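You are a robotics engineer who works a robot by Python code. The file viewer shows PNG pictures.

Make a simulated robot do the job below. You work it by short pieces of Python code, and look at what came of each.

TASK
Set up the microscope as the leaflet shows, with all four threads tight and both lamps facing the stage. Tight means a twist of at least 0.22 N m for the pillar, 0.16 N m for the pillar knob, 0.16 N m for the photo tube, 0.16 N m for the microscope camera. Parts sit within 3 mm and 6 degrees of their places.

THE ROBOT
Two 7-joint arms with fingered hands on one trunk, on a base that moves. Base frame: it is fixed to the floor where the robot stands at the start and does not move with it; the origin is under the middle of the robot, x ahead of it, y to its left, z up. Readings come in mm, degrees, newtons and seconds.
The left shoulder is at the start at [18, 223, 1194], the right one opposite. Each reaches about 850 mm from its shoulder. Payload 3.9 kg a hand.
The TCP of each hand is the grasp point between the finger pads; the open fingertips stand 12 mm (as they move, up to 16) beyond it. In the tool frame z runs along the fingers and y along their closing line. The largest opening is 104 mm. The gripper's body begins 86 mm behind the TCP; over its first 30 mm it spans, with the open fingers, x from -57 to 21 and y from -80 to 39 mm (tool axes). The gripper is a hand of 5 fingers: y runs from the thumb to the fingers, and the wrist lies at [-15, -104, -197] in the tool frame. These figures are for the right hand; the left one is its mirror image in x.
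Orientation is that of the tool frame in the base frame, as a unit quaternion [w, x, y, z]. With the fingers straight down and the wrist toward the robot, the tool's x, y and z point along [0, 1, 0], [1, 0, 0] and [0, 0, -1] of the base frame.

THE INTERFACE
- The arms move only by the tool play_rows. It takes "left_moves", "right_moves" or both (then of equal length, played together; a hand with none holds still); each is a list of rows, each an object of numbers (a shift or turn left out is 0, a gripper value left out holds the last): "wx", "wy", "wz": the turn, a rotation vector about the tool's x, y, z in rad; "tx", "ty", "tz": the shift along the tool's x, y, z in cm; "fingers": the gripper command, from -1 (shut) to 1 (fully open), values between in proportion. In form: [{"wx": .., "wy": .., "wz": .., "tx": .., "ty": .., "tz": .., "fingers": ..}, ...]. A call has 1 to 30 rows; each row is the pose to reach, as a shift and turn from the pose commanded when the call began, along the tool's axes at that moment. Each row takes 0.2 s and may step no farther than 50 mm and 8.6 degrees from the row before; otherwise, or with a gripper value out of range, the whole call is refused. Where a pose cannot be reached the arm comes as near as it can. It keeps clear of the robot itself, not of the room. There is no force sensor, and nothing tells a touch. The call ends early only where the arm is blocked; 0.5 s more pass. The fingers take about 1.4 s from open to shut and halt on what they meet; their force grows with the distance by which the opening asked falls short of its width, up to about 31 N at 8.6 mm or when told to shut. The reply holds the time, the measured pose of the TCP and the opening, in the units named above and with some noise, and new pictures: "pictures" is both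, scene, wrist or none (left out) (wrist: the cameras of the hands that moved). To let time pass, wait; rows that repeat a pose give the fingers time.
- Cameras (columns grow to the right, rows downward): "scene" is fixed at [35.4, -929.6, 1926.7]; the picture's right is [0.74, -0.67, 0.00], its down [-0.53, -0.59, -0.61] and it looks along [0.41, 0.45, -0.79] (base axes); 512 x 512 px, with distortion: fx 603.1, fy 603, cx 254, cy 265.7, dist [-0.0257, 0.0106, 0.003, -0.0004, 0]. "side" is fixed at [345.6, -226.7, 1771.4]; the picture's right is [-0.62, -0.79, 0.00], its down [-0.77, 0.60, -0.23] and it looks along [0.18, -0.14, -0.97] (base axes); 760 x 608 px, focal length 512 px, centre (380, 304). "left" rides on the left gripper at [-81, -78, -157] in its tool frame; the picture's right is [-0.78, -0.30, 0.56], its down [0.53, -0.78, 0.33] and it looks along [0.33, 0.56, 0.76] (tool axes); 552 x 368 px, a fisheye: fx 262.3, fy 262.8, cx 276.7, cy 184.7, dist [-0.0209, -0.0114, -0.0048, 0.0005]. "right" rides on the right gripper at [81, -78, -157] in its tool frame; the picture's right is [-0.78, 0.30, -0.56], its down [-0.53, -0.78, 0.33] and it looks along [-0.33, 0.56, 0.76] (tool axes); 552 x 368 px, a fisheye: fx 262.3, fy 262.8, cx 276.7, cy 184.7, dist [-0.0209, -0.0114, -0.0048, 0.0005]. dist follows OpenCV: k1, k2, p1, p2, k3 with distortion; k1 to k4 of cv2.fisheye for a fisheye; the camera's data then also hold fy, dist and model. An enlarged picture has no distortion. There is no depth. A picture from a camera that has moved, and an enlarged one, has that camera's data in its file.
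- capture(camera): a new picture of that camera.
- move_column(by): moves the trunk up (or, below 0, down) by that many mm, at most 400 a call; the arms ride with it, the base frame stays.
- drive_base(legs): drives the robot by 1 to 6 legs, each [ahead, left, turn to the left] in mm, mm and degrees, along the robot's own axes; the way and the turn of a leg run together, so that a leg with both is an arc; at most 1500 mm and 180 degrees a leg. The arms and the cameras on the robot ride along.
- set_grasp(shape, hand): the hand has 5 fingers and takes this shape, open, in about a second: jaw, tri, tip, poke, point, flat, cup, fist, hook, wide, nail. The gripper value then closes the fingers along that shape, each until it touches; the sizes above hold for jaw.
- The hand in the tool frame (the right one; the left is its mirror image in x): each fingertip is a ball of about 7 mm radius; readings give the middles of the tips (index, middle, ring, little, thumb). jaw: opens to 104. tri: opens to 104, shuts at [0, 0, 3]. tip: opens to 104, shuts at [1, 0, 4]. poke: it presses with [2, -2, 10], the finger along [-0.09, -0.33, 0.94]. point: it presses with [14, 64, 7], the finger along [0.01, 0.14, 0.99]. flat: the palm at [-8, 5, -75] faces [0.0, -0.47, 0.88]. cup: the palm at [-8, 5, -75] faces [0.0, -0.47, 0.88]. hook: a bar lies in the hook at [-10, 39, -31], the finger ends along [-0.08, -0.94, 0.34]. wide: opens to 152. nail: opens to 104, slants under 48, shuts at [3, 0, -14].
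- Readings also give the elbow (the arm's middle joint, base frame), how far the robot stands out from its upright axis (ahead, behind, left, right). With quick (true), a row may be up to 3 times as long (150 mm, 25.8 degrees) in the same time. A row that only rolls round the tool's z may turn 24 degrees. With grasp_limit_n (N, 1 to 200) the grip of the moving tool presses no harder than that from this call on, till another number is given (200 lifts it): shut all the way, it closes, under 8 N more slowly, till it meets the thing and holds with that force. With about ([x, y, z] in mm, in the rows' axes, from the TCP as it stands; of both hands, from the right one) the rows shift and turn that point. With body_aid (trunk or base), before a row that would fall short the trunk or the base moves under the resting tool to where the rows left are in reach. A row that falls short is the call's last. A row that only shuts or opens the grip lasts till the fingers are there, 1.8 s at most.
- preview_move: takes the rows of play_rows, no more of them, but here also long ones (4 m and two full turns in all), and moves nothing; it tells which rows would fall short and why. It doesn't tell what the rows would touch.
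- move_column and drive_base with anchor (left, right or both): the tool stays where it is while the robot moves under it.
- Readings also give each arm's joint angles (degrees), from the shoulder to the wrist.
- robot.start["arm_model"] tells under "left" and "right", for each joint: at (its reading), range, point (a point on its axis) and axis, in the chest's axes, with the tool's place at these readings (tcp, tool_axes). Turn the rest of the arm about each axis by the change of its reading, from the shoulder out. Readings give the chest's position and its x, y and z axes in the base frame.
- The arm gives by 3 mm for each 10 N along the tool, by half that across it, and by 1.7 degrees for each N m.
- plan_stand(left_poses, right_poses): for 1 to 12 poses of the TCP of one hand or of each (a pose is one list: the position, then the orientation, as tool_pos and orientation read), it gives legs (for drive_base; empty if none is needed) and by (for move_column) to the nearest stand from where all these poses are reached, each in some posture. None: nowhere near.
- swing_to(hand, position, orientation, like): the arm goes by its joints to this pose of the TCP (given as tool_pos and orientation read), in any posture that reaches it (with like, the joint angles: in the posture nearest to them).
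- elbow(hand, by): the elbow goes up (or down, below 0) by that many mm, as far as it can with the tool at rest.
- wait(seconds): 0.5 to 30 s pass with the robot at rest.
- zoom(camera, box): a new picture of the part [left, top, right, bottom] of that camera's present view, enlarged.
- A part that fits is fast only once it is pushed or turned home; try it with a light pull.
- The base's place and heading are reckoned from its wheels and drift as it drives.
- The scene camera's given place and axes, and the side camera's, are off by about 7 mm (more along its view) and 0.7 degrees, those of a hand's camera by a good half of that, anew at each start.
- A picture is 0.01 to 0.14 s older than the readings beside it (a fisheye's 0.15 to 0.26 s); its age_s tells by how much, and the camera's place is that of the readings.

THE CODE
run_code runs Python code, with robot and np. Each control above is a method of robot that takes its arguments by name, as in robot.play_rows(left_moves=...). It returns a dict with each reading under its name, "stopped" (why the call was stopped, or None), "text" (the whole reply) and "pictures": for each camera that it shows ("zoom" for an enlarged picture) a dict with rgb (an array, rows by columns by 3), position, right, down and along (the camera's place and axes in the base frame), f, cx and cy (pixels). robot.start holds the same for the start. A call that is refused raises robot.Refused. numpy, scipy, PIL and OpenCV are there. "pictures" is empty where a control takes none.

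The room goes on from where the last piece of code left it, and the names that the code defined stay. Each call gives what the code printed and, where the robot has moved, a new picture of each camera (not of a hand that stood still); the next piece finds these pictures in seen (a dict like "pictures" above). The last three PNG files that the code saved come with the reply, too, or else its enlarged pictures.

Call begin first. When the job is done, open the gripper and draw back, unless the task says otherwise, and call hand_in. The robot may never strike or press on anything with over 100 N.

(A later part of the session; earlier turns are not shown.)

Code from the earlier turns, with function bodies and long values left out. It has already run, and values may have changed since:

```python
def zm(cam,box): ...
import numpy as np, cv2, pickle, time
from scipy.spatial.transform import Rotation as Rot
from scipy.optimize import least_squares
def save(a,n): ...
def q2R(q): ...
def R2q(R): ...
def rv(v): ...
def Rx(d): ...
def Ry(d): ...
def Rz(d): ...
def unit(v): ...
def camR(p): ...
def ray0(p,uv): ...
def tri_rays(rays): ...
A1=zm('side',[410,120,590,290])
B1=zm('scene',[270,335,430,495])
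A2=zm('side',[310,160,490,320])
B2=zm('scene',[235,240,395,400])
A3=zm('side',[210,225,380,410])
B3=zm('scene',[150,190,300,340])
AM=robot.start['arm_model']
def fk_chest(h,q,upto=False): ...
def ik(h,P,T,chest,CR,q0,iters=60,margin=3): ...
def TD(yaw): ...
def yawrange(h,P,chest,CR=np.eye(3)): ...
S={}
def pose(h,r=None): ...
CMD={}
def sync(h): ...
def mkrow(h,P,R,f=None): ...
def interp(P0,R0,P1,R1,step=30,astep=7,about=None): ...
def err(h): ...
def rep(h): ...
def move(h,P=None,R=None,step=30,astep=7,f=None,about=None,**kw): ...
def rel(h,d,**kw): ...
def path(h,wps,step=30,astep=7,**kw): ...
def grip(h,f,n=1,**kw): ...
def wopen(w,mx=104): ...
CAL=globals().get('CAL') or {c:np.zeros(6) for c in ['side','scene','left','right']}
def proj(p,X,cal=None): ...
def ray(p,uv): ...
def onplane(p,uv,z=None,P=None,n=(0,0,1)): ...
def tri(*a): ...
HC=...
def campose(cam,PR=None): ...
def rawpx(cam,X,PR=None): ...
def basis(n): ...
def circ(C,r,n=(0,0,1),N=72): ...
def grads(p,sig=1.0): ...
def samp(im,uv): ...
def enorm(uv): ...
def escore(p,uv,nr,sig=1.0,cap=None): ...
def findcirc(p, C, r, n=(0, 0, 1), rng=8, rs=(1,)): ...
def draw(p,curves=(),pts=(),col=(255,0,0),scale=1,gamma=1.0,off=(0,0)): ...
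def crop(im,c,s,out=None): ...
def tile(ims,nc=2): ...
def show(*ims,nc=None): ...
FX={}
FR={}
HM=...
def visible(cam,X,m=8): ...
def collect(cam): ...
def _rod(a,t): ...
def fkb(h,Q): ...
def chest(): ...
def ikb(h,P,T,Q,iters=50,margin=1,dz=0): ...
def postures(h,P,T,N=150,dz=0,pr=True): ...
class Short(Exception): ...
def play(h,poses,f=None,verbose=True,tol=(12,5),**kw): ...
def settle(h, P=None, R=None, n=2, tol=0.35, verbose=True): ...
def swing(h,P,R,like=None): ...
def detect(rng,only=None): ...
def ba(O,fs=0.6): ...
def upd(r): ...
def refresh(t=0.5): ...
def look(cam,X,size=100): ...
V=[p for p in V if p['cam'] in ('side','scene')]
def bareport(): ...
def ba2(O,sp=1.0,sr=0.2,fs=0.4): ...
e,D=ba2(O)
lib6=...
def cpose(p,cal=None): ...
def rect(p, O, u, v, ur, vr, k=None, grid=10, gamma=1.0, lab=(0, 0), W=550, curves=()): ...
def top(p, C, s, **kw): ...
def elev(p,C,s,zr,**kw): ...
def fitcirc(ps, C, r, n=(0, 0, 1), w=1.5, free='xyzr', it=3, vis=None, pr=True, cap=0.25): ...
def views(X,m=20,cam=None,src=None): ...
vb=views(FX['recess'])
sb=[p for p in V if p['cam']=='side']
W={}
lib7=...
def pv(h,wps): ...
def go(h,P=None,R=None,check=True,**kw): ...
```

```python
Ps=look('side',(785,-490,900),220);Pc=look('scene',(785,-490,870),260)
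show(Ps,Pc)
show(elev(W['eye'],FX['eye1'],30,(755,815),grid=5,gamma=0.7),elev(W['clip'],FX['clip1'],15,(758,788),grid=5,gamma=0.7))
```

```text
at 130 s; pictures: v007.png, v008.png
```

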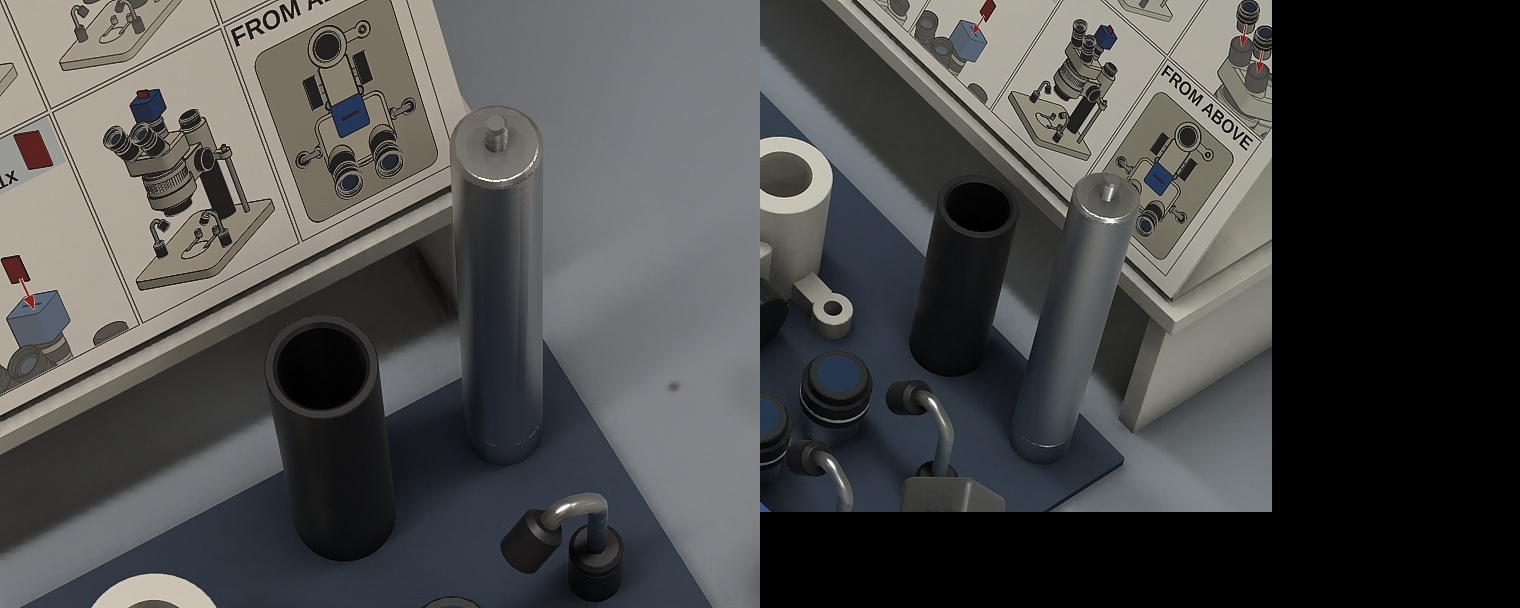

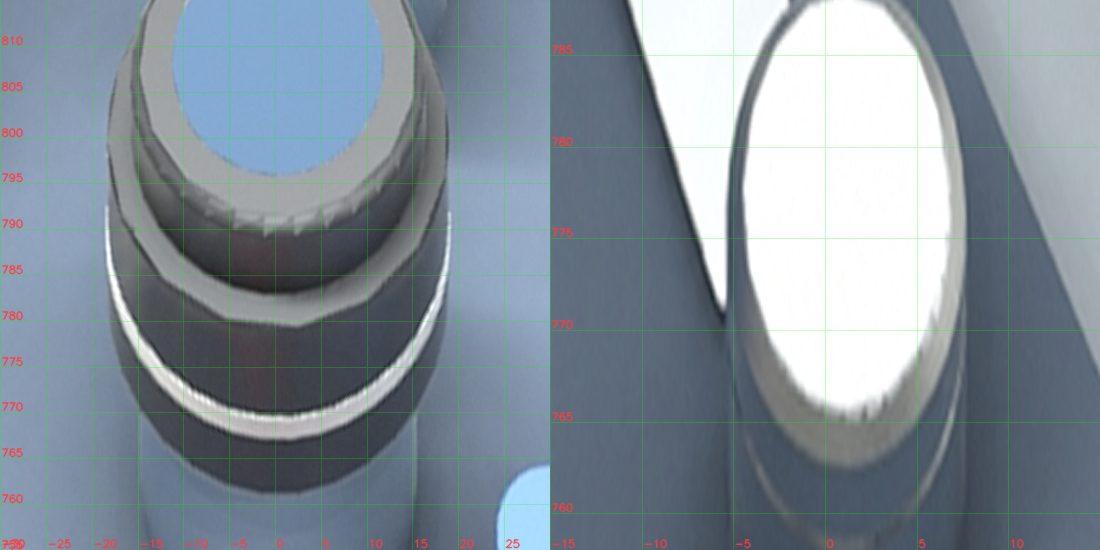

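```python
lib8=r'''
FN=globals().get('FN') or {}
def register(ps,names=None,rng=2.5,sp=1.0,sr=0.15,pr=True):
    # one common small pose fix for hand pictures taken at one pose, from known circles
    for p in ps:p['fix']=None
    obs=[]
    for p in ps:
        for n in (names or FX):
            nn=FN.get(n,(0,0,1));uv=proj(p,circ(FX[n],FR[n],nn,N=8));H,Wd=p['rgb'].shape[:2];o,R=cpose(p)
            if (FX[n]-o)@R[:,2]<20 or (uv<3).any() or (uv[:,0]>Wd-3).any() or (uv[:,1]>H-3).any():continue
            if not names and not views(FX[n],src=[p]):continue
            c,sc,_=findcirc(p,FX[n],FR[n],nn,rng=rng);obs.append((p,n,c,np.linalg.norm(FX[n]-o)/p['f']))
    T=ps[0]['tool'][0]
    def st(x):
        for p in ps:p['fix']=(T,x[:3]*sp,rv(np.radians(x[3:]*sr)))
    def res(x):
        st(x);out=[]
        for p,n,c,k in obs:
            r=(proj(p,FX[n])-c)*k/0.2;nr=np.linalg.norm(r)+1e-9;out.append(r/nr*np.sqrt(np.log1p((nr/3)**2))*3)
        return np.r_[np.concatenate(out),x]
    if not obs:print('no features');return
    s=least_squares(res,np.zeros(6));st(s.x)
    if pr:print('reg',s.x[:3]*sp,s.x[3:]*sr,[(n,round(float(np.linalg.norm(proj(p,FX[n])-c)*k),2)) for p,n,c,k in obs])
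def front(X,o,C):
    d=o-C;d[2]=0;return (X-C)@unit(d)>0
'''
open('lib8.py','w').write(lib8); exec(lib8)
register(list(W.values()))
for p in W.values():p['pid']=50;V.append(p)
V+= [Ps,Pc];Ps['pid']=15;Pc['pid']=16
X,d=tri((Ps,(496,122)),(Pc,(351,179)));print('pillar stud top',X,d);PT['pstud']=X
X2,d=tri((Ps,(321,367)),(Pc,(218,205)));print('sleeve top',X2,d)
C,r,_=fitcirc([Ps,Pc,W['pil']],X2,16.5);C,r,_=fitcirc([Ps,Pc,W['pil']],C,20.5,vis=lambda X,o,C:~front(X,o,C));PT['sleeve']=C
C,r,_=fitcirc([Ps,Pc],X-[0,0,11],15.3,w=2.5);PT['ptop']=C
fitcirc([Ps,Pc],[C[0],C[1],767],15.5,w=2.5,vis=front,free='xyz')
fitcirc([Ps,Pc,W['pil']],[PT['sleeve'][0],PT['sleeve'][1],767],20.5,w=2.5,vis=front,free='zr')
for n,r in [('bore',16.5),('bore',27),('eyelet',5.5),('eyelet',12),('ring',38.5),('ring',46),('cup1',21),('cup2',21),('knob',17),('zoom',22)]:
    print(n,end=' ');fitcirc(views(PT[n])[:7],PT[n],r,w=2)
print('mat corner',tri((W['cup'],(471,334)),(A2,(661,530))))
```

```text
reg [1.3  0.24 0.31] [-0.02 -0.15 -0.02] [('eye1', 0.08), ('eye2', 0.12), ('eye1', 0.09), ('clip1', 0.09), ('eye2', 0.13), ('eye1', 0.17), ('eye2', 0.05), ('disc', 0.04), ('clip1', 0.05)]
pillar stud top [ 773.48 -535.86  982.75] [0.06385386679517374, 0.06385386679501431]
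sleeve top [ 784.37 -461.54  887.01] [0.09630128900652772, 0.09630128900693424]
circ [ 784.27 -461.57  886.08] r 16.28 n  med 0.09 N 276
circ [ 784.05 -461.48  887.69] r 20.54 n  med 0.13 N 137
circ [ 773.63 -535.7   970.81] r 14.52 n  med 0.23 N 179
circ [ 774.16 -535.81  765.  ] r 15.50 n  med 0.11 N 94
circ [ 784.05 -461.48  766.51] r 20.71 n  med 0.15 N 140
bore circ [ 755.07 -356.36  842.38] r 15.97 n  med 0.10 N 166
bore circ [ 754.97 -356.38  841.99] r 26.87 n  med 0.11 N 154
eyelet circ [ 748.51 -407.89  779.64] r 5.01 n  med 0.11 N 636
eyelet circ [ 748.42 -407.91  779.33] r 11.00 n  med 0.12 N 548
ring circ [ 631.38 -340.5   789.54] r 38.20 n  med 0.11 N 566
ring circ [ 631.41 -340.46  791.07] r 46.80 n  med 0.10 N 448
cup1 circ [ 508.11 -479.08  783.42] r 20.00 n  med 0.14 N 561
cup2 circ [ 454.53 -485.27  783.6 ] r 19.90 n  med 0.25 N 561
knob circ [ 514.04 -120.29  780.97] r 17.52 n  med 0.26 N 440
zoom circ [ 564.6  -206.08  868.69] r 23.25 n  med 0.13 N 612
mat corner (array([ 423.91, -521.52,  765.25]), [0.05437557570689168, 0.05437557570680825])
at 130 s; pictures: none, as the robot has not moved
```

```python
La=zm('side',[55,0,375,230]);La['cam']='side';Lb=zm('scene',[280,55,490,280]);Lb['cam']='scene'
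c1,d1=tri((La,(10,154)),(Lb,(165,14)));c2,d2=tri((La,(287,521)),(Lb,(37,258)));c3,d3=tri((La,(738,301)),(Lb,(293,502)))
print(c1,d1,c2,d2,c3,d3)
go('left',(560,-400,1050),TD(0))
go('left',(620,-400,1030),Ry(-25)@TD(10))
Lu=unit([0,-1,0]);Lv=c1-c2;Lv[1]=0;Lh=np.linalg.norm(Lv);Lv=unit(Lv);print(Lh,Lv)
def leaf(a,b,s,cam='left'):
    X=c2+Lu*a+Lv*b;p=look(cam,X,s*2.3);print(visible(cam,X) if cam in HC else '');return rect(p,X,Lu,Lv,(-s,s),(-s,s),grid=0,W=600)
Lw=np.linalg.norm(c3-c2);print(Lw)
show(leaf(Lw*11/12,Lh*0.16,45),leaf(Lw*9/12,Lh*0.16,45))
show(leaf(Lw*5/12,Lh*0.70,45),leaf(Lw*7/12,Lh*0.70,45))
```

```text
[1026.51 -166.81 1133.17] [0.44185131637091724, 0.44185131637084774] [ 875.7  -148.86  877.44] [1.5001858431775228, 1.5001858431776138] [ 827.67 -555.88  855.21] [6.355153484184232, 6.355153484183986]
left P [ 559.5 -398.6 1050.2] err [-0.5  1.4  0.2] rot [ 0.32 -0.16  0.  ] w 103.4 q [  94   22  -77  116   59 -101   86]
left P [ 618.5 -401.8 1027.7] err [-1.5 -1.8 -2.3] rot [-0.02 -0.17  0.05] w 103.4 q [  91   20  -91  117   27 -102  102]
296.8835829802104 [0.51 0.   0.86]
410.437949325267
True
True
True
True
at 134 s; pictures: scene, left, side, v009.png, v010.png
```

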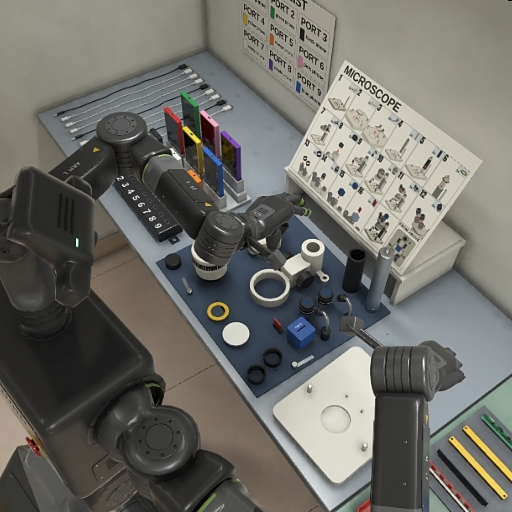

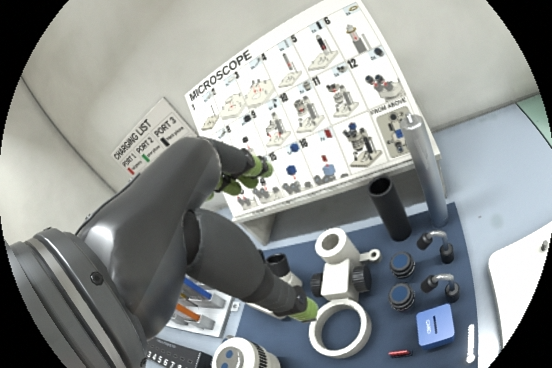

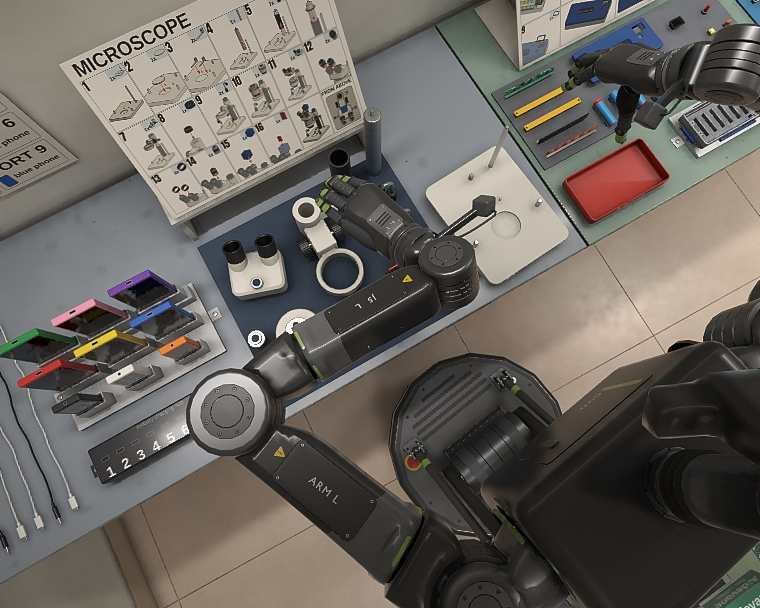

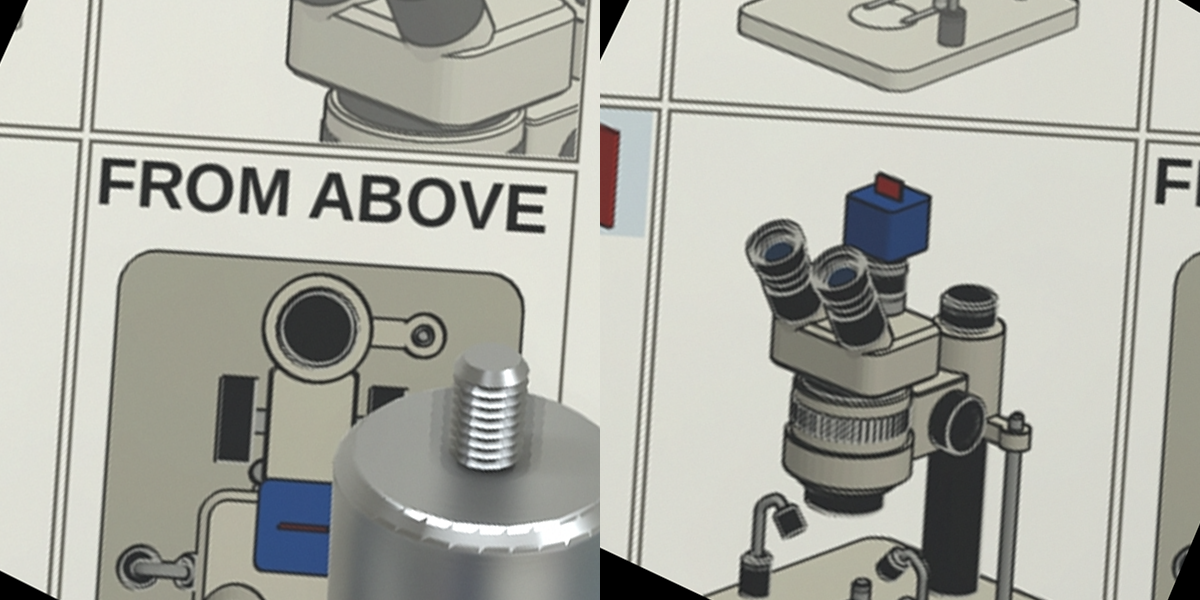

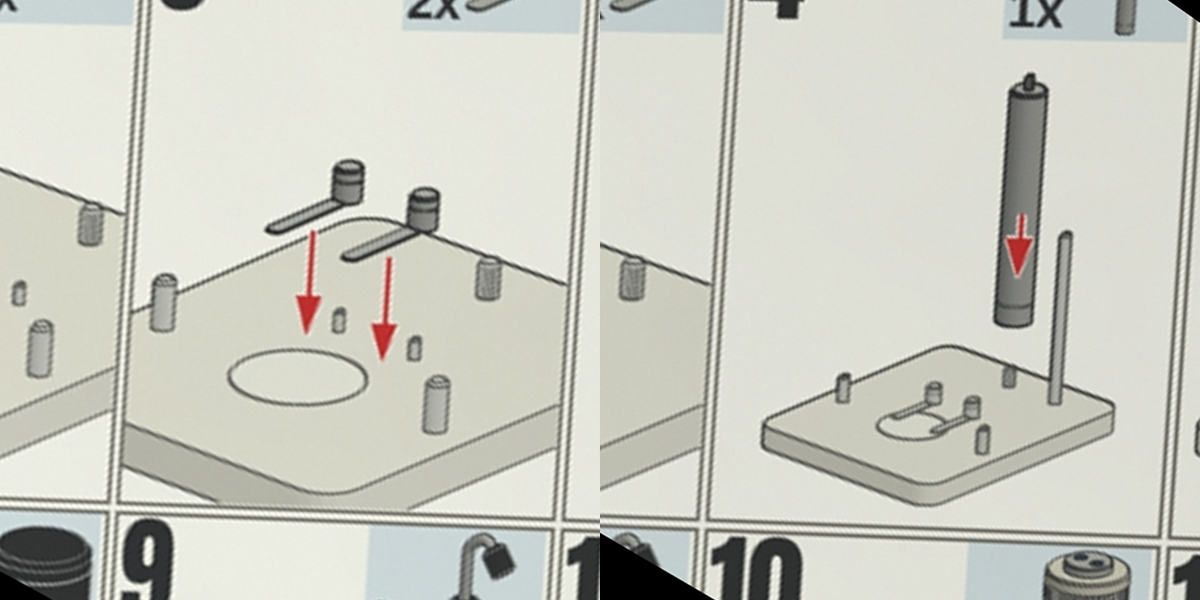

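```python
go('left',(620,-300,1050),Ry(-25)@TD(10))
def leaf2(col,row,s=42):
    a=35+col*70.5;b=[185,105,25][row]-col*3;X=c2+Lu*a+Lv*b;p=look('left',X,s*2.4);return rect(p,X,rv(np.cross(Lu,Lv)*-0.05)@Lu,rv(np.cross(Lu,Lv)*-0.05)@Lv,(-s,s),(-s,s),grid=0,W=500)
show(leaf2(2,1),leaf2(3,1),leaf2(4,1),leaf2(5,1))
show(leaf2(0,2),leaf2(1,2),leaf2(2,2),leaf2(3,2))
```

```text
left P [ 619.7 -298.4 1051.7] err [-0.3  1.6  1.7] rot [-0.02 -0.17  0.05] w 103.4 q [ 93  40 -89 127  30 -94  96]
at 136 s; pictures: scene, left, side, v011.png, v012.png
```

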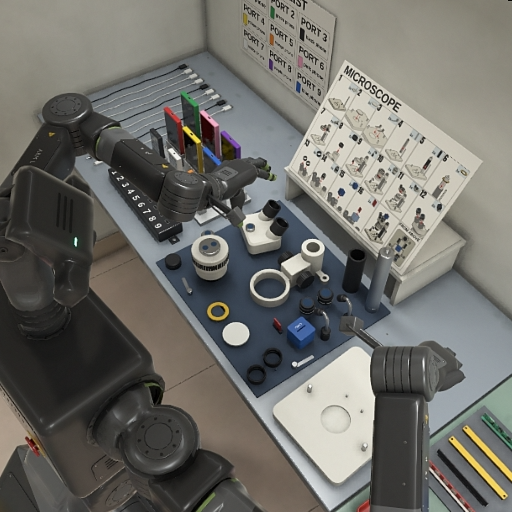

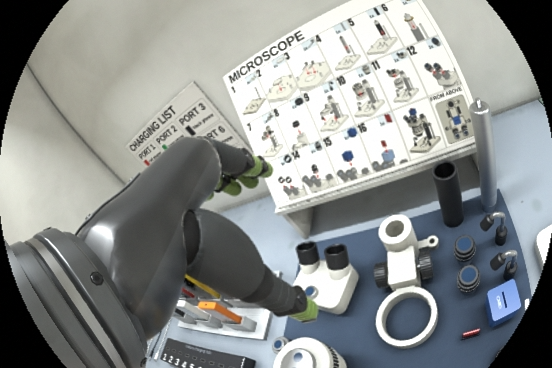

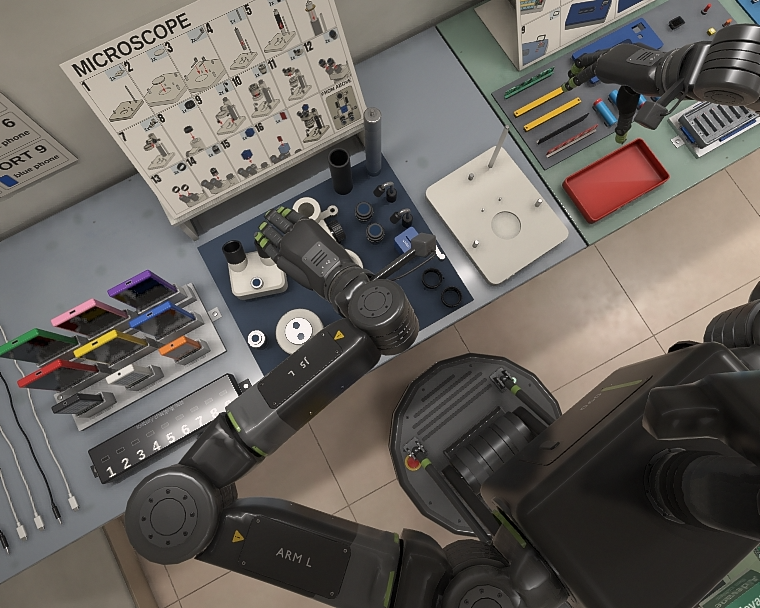

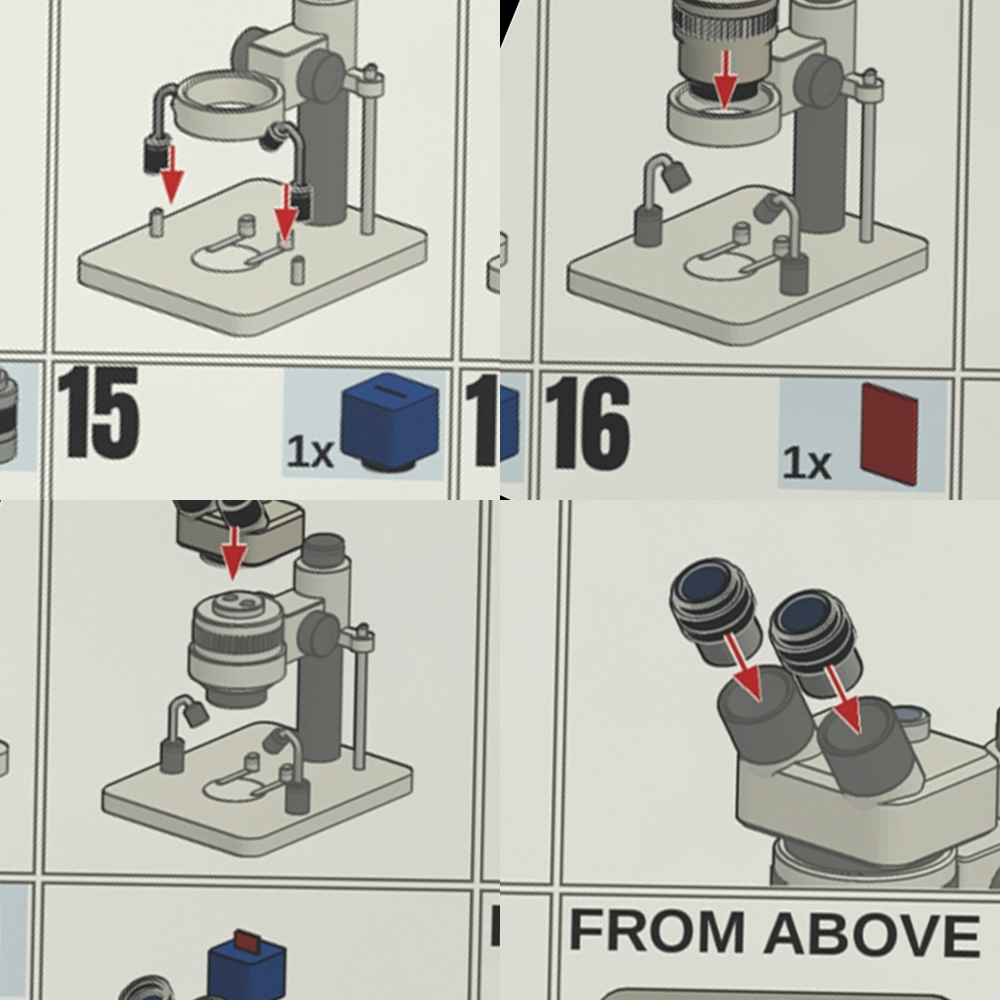

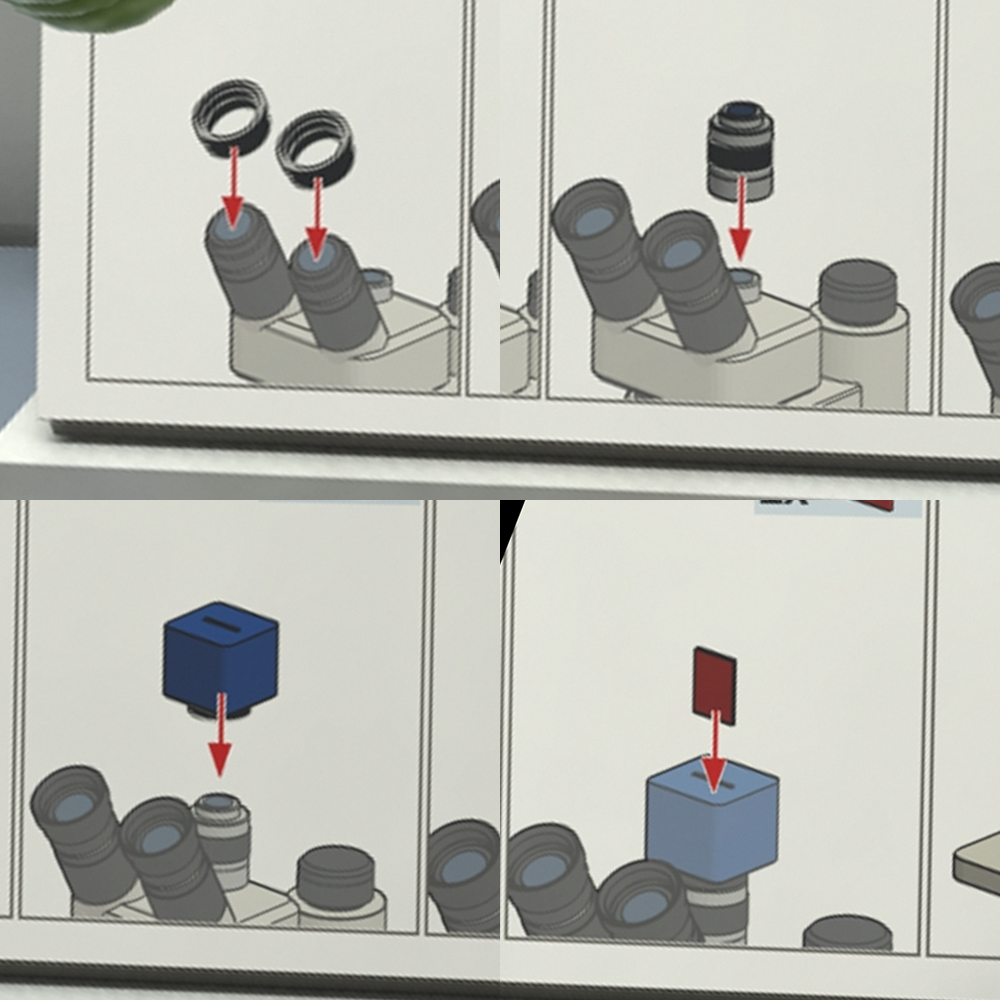

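```python
go('left',(560,-300,1050),TD(-10))
go('right',(560,-650,1050),TD(30))
TIPS={};ims=[]
for sh in ['jaw','tri','tip','nail']:
    upd(robot.set_grasp(shape=sh,hand='right'));TIPS[sh]=[]
    for w in [104,80,60,45,30,15,0]:
        r=grip('right',wopen(w),verbose=False);refresh();r=S['r'];TIPS[sh].append((w,r['right_gripper_width'],r['right_fingertips']));print(sh,w,r['right_gripper_width'],r['right_fingertips'])
        if w==30:ims.append(look('left',pose('right')[0]+[-10,0,40],190))
show(*ims)
```

```text
left P [ 559.6 -300.4 1051.6] err [-0.4 -0.4  1.6] rot [-0.06  0.25 -0.39] w 103.4 q [ 97  45 -81 124  66 -85  68]
right P [ 558.8 -649.  1049.7] err [-1.2  1.  -0.3] rot [-0.11 -0.2   0.16] w 103.7 q [ 92  68 -76 121  82 -68  24]
jaw 104 103.7 [[6.4, 58.2, 3.7], [-10.9, 58.3, 3.9], [-28.4, 58.9, -0.2], [-43.4, 56.8, -18.8], [0.0, -59.0, 1.8]]
jaw 80 79.6 [[6.2, 47.1, 4.3], [-10.9, 47.2, 3.4], [-26.2, 47.4, 0.0], [-43.0, 47.7, -15.1], [-0.8, -47.6, 3.2]]
jaw 60 59.5 [[5.3, 36.4, 3.7], [-10.9, 38.3, 3.7], [-27.6, 37.6, -1.0], [-43.4, 39.3, -12.4], [-0.1, -37.5, 3.4]]
jaw 45 45.6 [[5.8, 29.4, 3.4], [-11.1, 30.1, 3.4], [-27.1, 30.7, 0.8], [-42.5, 32.7, -13.1], [-0.2, -30.2, 3.1]]
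jaw 30 27.1 [[5.9, 22.2, 4.3], [-10.8, 21.5, 3.6], [-26.9, 23.3, 0.1], [-42.2, 25.4, -12.8], [0.0, -22.5, 3.5]]
jaw 15 15.7 [[5.9, 15.0, 3.2], [-11.1, 15.1, 3.9], [-27.2, 15.0, -0.5], [-42.4, 17.5, -12.5], [0.1, -14.9, 3.2]]
jaw 0 0.0 [[6.8, 1.1, 3.9], [-10.4, 2.3, 3.6], [-27.0, 3.3, -0.1], [-42.3, 5.5, -14.1], [-0.9, 4.3, -0.9]]
tri 104 103.0 [[9.1, 56.8, 3.0], [-9.0, 59.0, 4.3], [-24.7, -8.0, -54.8], [-35.7, -7.9, -62.7], [-0.2, -60.8, 1.3]]
tri 80 79.3 [[8.8, 46.9, 4.4], [-8.7, 46.5, 4.3], [-25.3, -6.3, -55.1], [-36.8, -8.4, -61.6], [0.0, -47.4, 3.0]]
tri 60 61.1 [[8.4, 36.3, 3.9], [-9.1, 37.7, 4.4], [-25.3, -6.3, -55.1], [-36.0, -8.3, -61.3], [-0.4, -39.0, 3.1]]
tri 45 44.5 [[7.9, 30.1, 3.8], [-8.5, 29.6, 4.2], [-25.3, -6.3, -55.1], [-36.2, -8.3, -60.7], [-0.1, -29.9, 2.9]]
tri 30 31.2 [[7.8, 21.8, 4.5], [-9.0, 22.1, 4.2], [-24.9, -7.7, -54.3], [-35.3, -8.1, -62.4], [-0.5, -22.8, 3.0]]
tri 15 14.4 [[8.3, 14.9, 4.6], [-9.1, 14.2, 4.4], [-24.9, -7.7, -54.3], [-37.5, -8.6, -61.1], [-0.3, -15.4, 3.0]]
tri 0 0.0 [[9.2, 2.0, 3.2], [-9.5, 0.9, 2.7], [-25.3, -7.9, -62.6], [-36.0, -8.6, -67.6], [0.9, 1.0, 1.1]]
tip 104 96.2 [[-0.6, 55.3, 2.8], [-8.3, -3.2, -47.1], [-24.7, -7.3, -55.3], [-35.9, -8.6, -61.9], [-0.2, -59.2, 1.6]]
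tip 80 82.7 [[0.3, 46.7, 4.4], [-9.5, -3.8, -47.2], [-24.7, -7.3, -55.3], [-35.9, -8.6, -61.9], [-0.4, -48.1, 3.4]]
tip 60 59.9 [[0.0, 37.4, 4.0], [-9.5, -3.8, -47.2], [-25.2, -7.5, -56.3], [-35.9, -8.6, -61.9], [0.3, -38.2, 3.1]]
tip 45 45.4 [[0.4, 30.4, 4.3], [-9.5, -3.8, -47.2], [-24.6, -7.4, -54.9], [-36.6, -7.9, -60.8], [0.0, -30.1, 2.1]]
tip 30 26.8 [[-0.1, 21.6, 3.6], [-9.5, -3.8, -47.2], [-24.6, -7.4, -54.9], [-37.1, -7.7, -62.1], [0.6, -23.0, 3.0]]
tip 15 16.0 [[1.2, 14.1, 4.1], [-8.4, -3.7, -47.2], [-25.5, -7.0, -56.3], [-37.3, -8.2, -61.7], [0.4, -16.2, 2.8]]
tip 0 0.0 [[4.8, -14.7, -5.3], [-9.5, -0.2, -52.9], [-25.5, -8.3, -63.3], [-36.0, -8.1, -68.1], [-6.2, 9.6, -5.3]]
nail 104 96.7 [[0.0, 56.8, 2.8], [-9.3, -4.1, -46.6], [-24.6, -6.6, -55.9], [-37.0, -8.0, -61.8], [0.2, -59.7, 0.7]]
nail 80 83.8 [[0.9, 19.9, 6.8], [-8.7, -4.1, -53.4], [-24.3, -7.1, -62.5], [-36.4, -7.5, -66.9], [1.0, -19.7, 3.5]]
nail 60 41.5 [[1.0, 27.3, -6.2], [-8.5, -5.0, -50.3], [-24.9, -8.1, -59.3], [-36.3, -8.9, -64.1], [-0.6, -27.5, -9.2]]
nail 45 44.3 [[0.3, 29.1, -13.7], [-9.2, -4.1, -47.1], [-25.3, -7.3, -55.0], [-36.8, -8.3, -62.5], [1.3, -29.7, -14.9]]
nail 30 30.5 [[2.1, 21.7, -13.4], [-9.2, -4.1, -47.1], [-25.3, -7.3, -55.0], [-36.2, -7.9, -61.9], [2.5, -23.6, -14.9]]
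nail 15 14.3 [[2.6, 14.5, -12.9], [-9.2, -4.1, -47.1], [-24.9, -7.3, -56.3], [-36.2, -7.9, -61.9], [2.7, -15.5, -15.0]]
nail 0 0.1 [[5.1, 3.6, -13.6], [-9.5, -4.1, -53.2], [-25.7, -7.3, -62.0], [-35.8, -7.7, -66.9], [1.9, -5.9, -16.0]]
at 197 s; pictures: scene, right, left, side, v013.png
```

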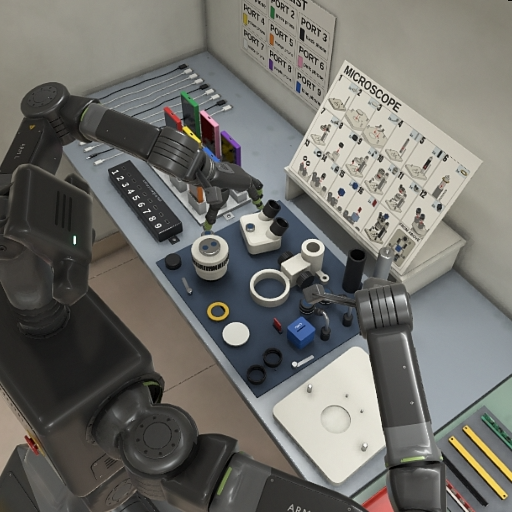

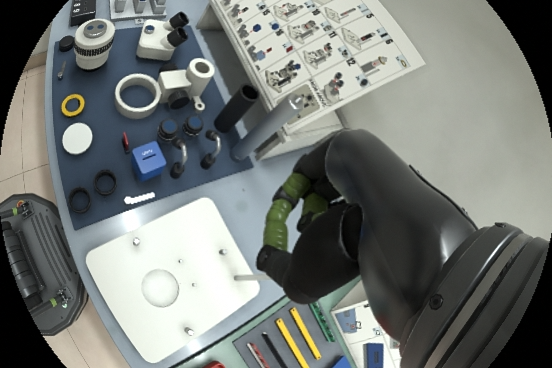

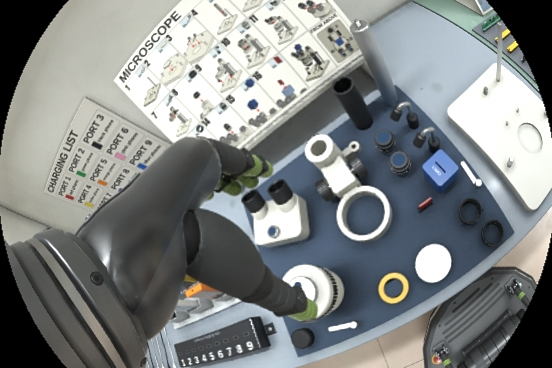

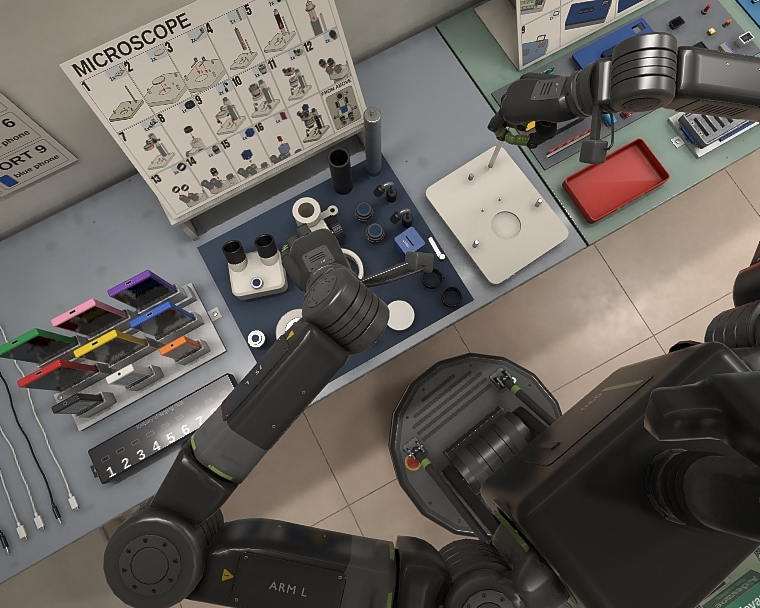

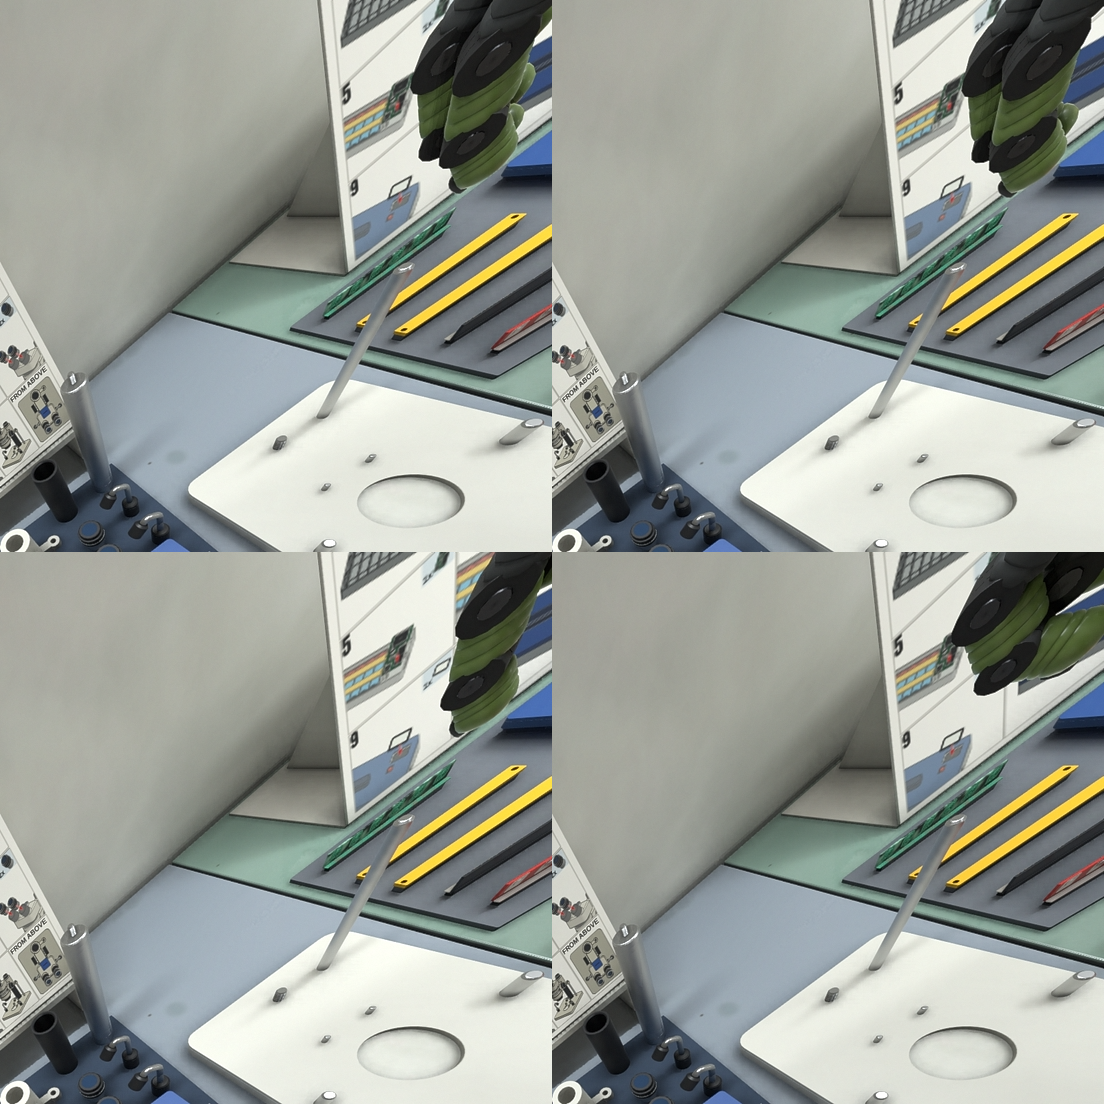

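```python
lib9=r'''
def camtool(h,o,X,roll,px=(360,170)):
    # tool pose that puts the camera at o and X at raw pixel px (given for the left camera; mirrored for the right)
    u=(px[0]-276.7) if h=='left' else -(px[0]-276.7);v=px[1]-184.7;rr=np.hypot(u,v)+1e-9;th=rr/262.3
    dc=np.array([np.sin(th)*u/rr,np.sin(th)*v/rr,np.cos(th)]);dt=HC[h][1]@dc;d=unit(np.array(X,float)-o)
    R0=TD(np.degrees(np.arctan2(d[1],d[0])));a=R0@dt;ax=np.cross(a,d);R=rv(d*np.radians(roll))@rv(unit(ax)*np.arctan2(np.linalg.norm(ax),a@d))@R0
    return np.array(o,float)-R@HC[h][0],R
def hand_spheres(h,P,R,tips=None,w=None):
    s=-1 if h=='left' else 1;tips=np.array(S['r'][h+'_fingertips']) if tips is None else np.array(tips);L=[]
    kn=[(8,22,-82),(-11,24,-84),(-29,22,-84),(-45,17,-88)]
    for t,k in zip(tips[:4],kn):
        k=np.array(k,float)*[s,1,1];m=(t+k)/2+[0,18,0]
        if t[2]<-40:m=k+[0,15,35]
        L+=[(t,8),((t+m)/2,10),(m,11),((m+k)/2,12),(k,13)]
    t=tips[4];k=np.array([0,-50,-85.]);m=(t+k)/2+[0,-12,0];L+=[(t,9),((t+m)/2,11),(m,13),((m+k)/2,16),(k,22)]
    for p,r in [((-35,-5,-105),28),((-2,-5,-105),28),((-18,-40,-125),42),((-15,-70,-155),45),((-15,-104,-197),62),((81,-78,-157),30),((50,-90,-170),18)]:
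        L.append((np.array(p,float)*[s,1,1],r))
    return np.array([P+R@p for p,r in L]),np.array([r for p,r in L],float)
def arm_spheres(h,q=None):
    q=S['r'][h+'_joint angles'] if q is None else q;c,CR=chest();_,_,pts,_=fkb(h,np.array([q],float));pts=pts[0]@CR.T+c
    t=np.linspace(0,1,7)[:,None];return np.r_[pts[3]+(pts[5]-pts[3])*t,pts[1]+(pts[3]-pts[1])*t],np.r_[60,np.full(6,48),np.full(7,60)]
# upright cylinders: x,y,r,z0,z1
OBS=globals().get('OBS') or {'rod':(623.7,-730.5,5,782,931),'pillar':(773.7,-535.8,16,765,983),'sleeve':(784.2,-461.5,21,765,888),'bore':(755,-356.4,27,765,842),'hbody':(705,-350,50,765,812),'hring':(631.4,-340.5,47,765,791),
 'zoom':(564.6,-206.1,43,765,869),'head':(720,-208,62,765,826),'tubes':(765,-228,52,765,858),'ptube':(617.4,-131.4,16,765,810),'knob':(514,-120.3,20,765,782),'eye1':(649.7,-443.9,19,765,812),'eye2':(699.7,-453.8,19,765,812),
 'lamp1':(640,-505,28,765,842),'lamp2':(700,-510,28,765,842),'cam':(589,-484,31,765,813),'card':(570,-429.4,14,765,799),'cup1':(508.1,-479.1,21,765,784),'cup2':(454.5,-485.3,21,765,784),'lampL':(508.2,-590.4,5,782,804),'lampR':(496.9,-749.7,5,782,804),'stud':(627.6,-678.7,5,782,797),
 'phones1':(630,-10,75,765,900),'phones2':(720,10,75,765,930),'phones3':(690,100,110,765,935),'base':(535,-672,125,765,782)}
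def clear(C,r,skip=()):
    out={}
    for n,(x,y,ro,z0,z1) in OBS.items():
        if n in skip:continue
        dh=np.hypot(C[:,0]-x,C[:,1]-y)-ro;dv=np.maximum(C[:,2]-z1,z0-C[:,2]);d=np.where((dh>0)&(dv>0),np.hypot(dh,dv),np.maximum(dh,dv))-r;out[n]=d.min()
    if 'table' not in skip:
        dh=410-C[:,0];dv=C[:,2]-765.5;out['table']=(np.where((dh>0)&(dv>0),np.hypot(dh,dv),np.maximum(dh,dv))-r).min()
    out['leaflet']=(np.maximum(np.maximum((850+np.maximum(C[:,2]-870,0)*0.55-C[:,0])*0.87,C[:,2]-1140),np.maximum(C[:,1]+140,-600-C[:,1]))-r).min()
    return sorted(((round(float(v),1),k) for k,v in out.items()))[:3]
def other_clear(h,C,r):
    g='left' if h=='right' else 'right';C2,r2=hand_spheres(g,*pose(g));C3,r3=arm_spheres(g);C2=np.r_[C2,C3];r2=np.r_[r2,r3]
    return round(float((np.linalg.norm(C[:,None]-C2[None],axis=2)-r[:,None]-r2[None]).min()),1)
def pathclear(h,P1,R1,skip=(),tips=None):
    w=[];oc=1e9
    for P,R in interp(*pose(h),np.array(P1,float),R1,15,5):
        C,r=hand_spheres(h,P,R,tips);w+=clear(C,r,skip);oc=min(oc,other_clear(h,C,r))
    o={}
    for v,k in sorted(w):o.setdefault(k,v)
    o['otherarm']=oc
    return sorted((v,k) for k,v in o.items())[:3]
def go(h,P=None,R=None,check=True,skip=(),mind=4,**kw):
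    P0,R0=CMD[h];sync(h);P=P0 if P is None else np.array(P,float);R=R0 if R is None else R
    if check:
        c=pathclear(h,P,R,skip)
        if c[0][0]<mind:CMD[h]=(P0,R0);print('CLEARANCE',P,c);raise Short('clearance')
        m=pv(h,[(P,R)])
        if m:CMD[h]=(P0,R0);print('PREVIEW',P,m);raise Short('preview')
    return move(h,P,R,**kw)
def plancam(h,o,X,rolls=range(-60,61,20),pxs=((360,170),(420,200),(330,110),(400,270),(440,130)),pr=True,mind=15):
    rg=np.array(AM[h]['range']);res=[];qc=np.array(S['r'][h+'_joint angles'])
    for px in pxs:
        for ro in rolls:
            P,R=camtool(h,np.array(o,float),X,ro,px);C,r=hand_spheres(h,P,R);c=min(clear(C,r)[0][0],other_clear(h,C,r))
            if c<mind:continue
            Q,ok,E=ikb(h,P,R,np.array([qc,[70,40,-70,110,50,-70,50],[40,30,-40,110,30,-50,30]],float),30)
            for q,k in zip(Q,ok):
                if not k:continue
                Ca,ra=arm_spheres(h,q);c2=min(c,clear(Ca,ra)[0][0]-10,other_clear(h,Ca,ra));mg=np.minimum(q-rg[:,0],rg[:,1]-q);mg[3]+=8
                res.append((min(mg.min(),25)+min(c2,45)*0.6-np.abs(q-qc).mean()*0.1,P,R,q,c2,px,ro))
    res.sort(key=lambda a:-a[0])
    if not res:print('no camera pose');return None
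    b=res[0]
    if pr:print('cam pose',b[1],'z',b[2][:,2],'y',b[2][:,1],np.round(b[3]),'clear',b[4],b[5],b[6])
    return b[1],b[2]
'''
open('lib9.py','w').write(lib9); exec(lib9)
upd(robot.set_grasp(shape='tri',hand='right'));grip('right',wopen(40))
go('right',(560,-720,1050),TD(0))
PR=plancam('left',(540,-430,1080),(540,-720,1100));go('left',*PR)
Hs={}
def handview(p,s=110):
    P,R=pose('right');return rect(p,P,-R[:,1],-R[:,2],(-90,150),(-20,220),grid=20,gamma=0.6,W=600)
p=look('left',(530,-720,1140),330);a=handview(p)
upd(robot.set_grasp(shape='jaw',hand='right'));grip('right',wopen(90));p=look('left',(530,-720,1140),330)
show(a,handview(p))
```

```text
right P [ 559.1 -648.9 1049.4] err [-0.9  1.1 -0.6] rot [-0.02 -0.26  0.16] w 40.3 q [ 92  68 -76 121  82 -68  24]
right P [ 559.5 -719.3 1051.4] err [-0.5  0.7  1.4] rot [-0.32  0.32 -0.32] w 39.7 q [ 92  74 -76 124  70 -78  51]
cam pose [ 621.1  -580.85  990.77] z [-0.18 -0.89 -0.42] y [ 0.78 -0.39  0.49] [  80.   19. -103.   82.   64.   17.   65.] clear 51.9 (440, 130) -40
left P [ 622.4 -582.6  990.6] err [ 1.3  -1.75 -0.17] rot [0.06 0.01 0.3 ] w 103.4 q [  82   18 -106   82   70   18   62]
right P [ 559.8 -719.  1051.3] err [-0.2  1.   1.3] rot [-0.41  0.41 -0.32] w 89.3 q [ 92  74 -76 124  70 -79  51]
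at 209 s; pictures: scene, right, left, side, v014.png
```

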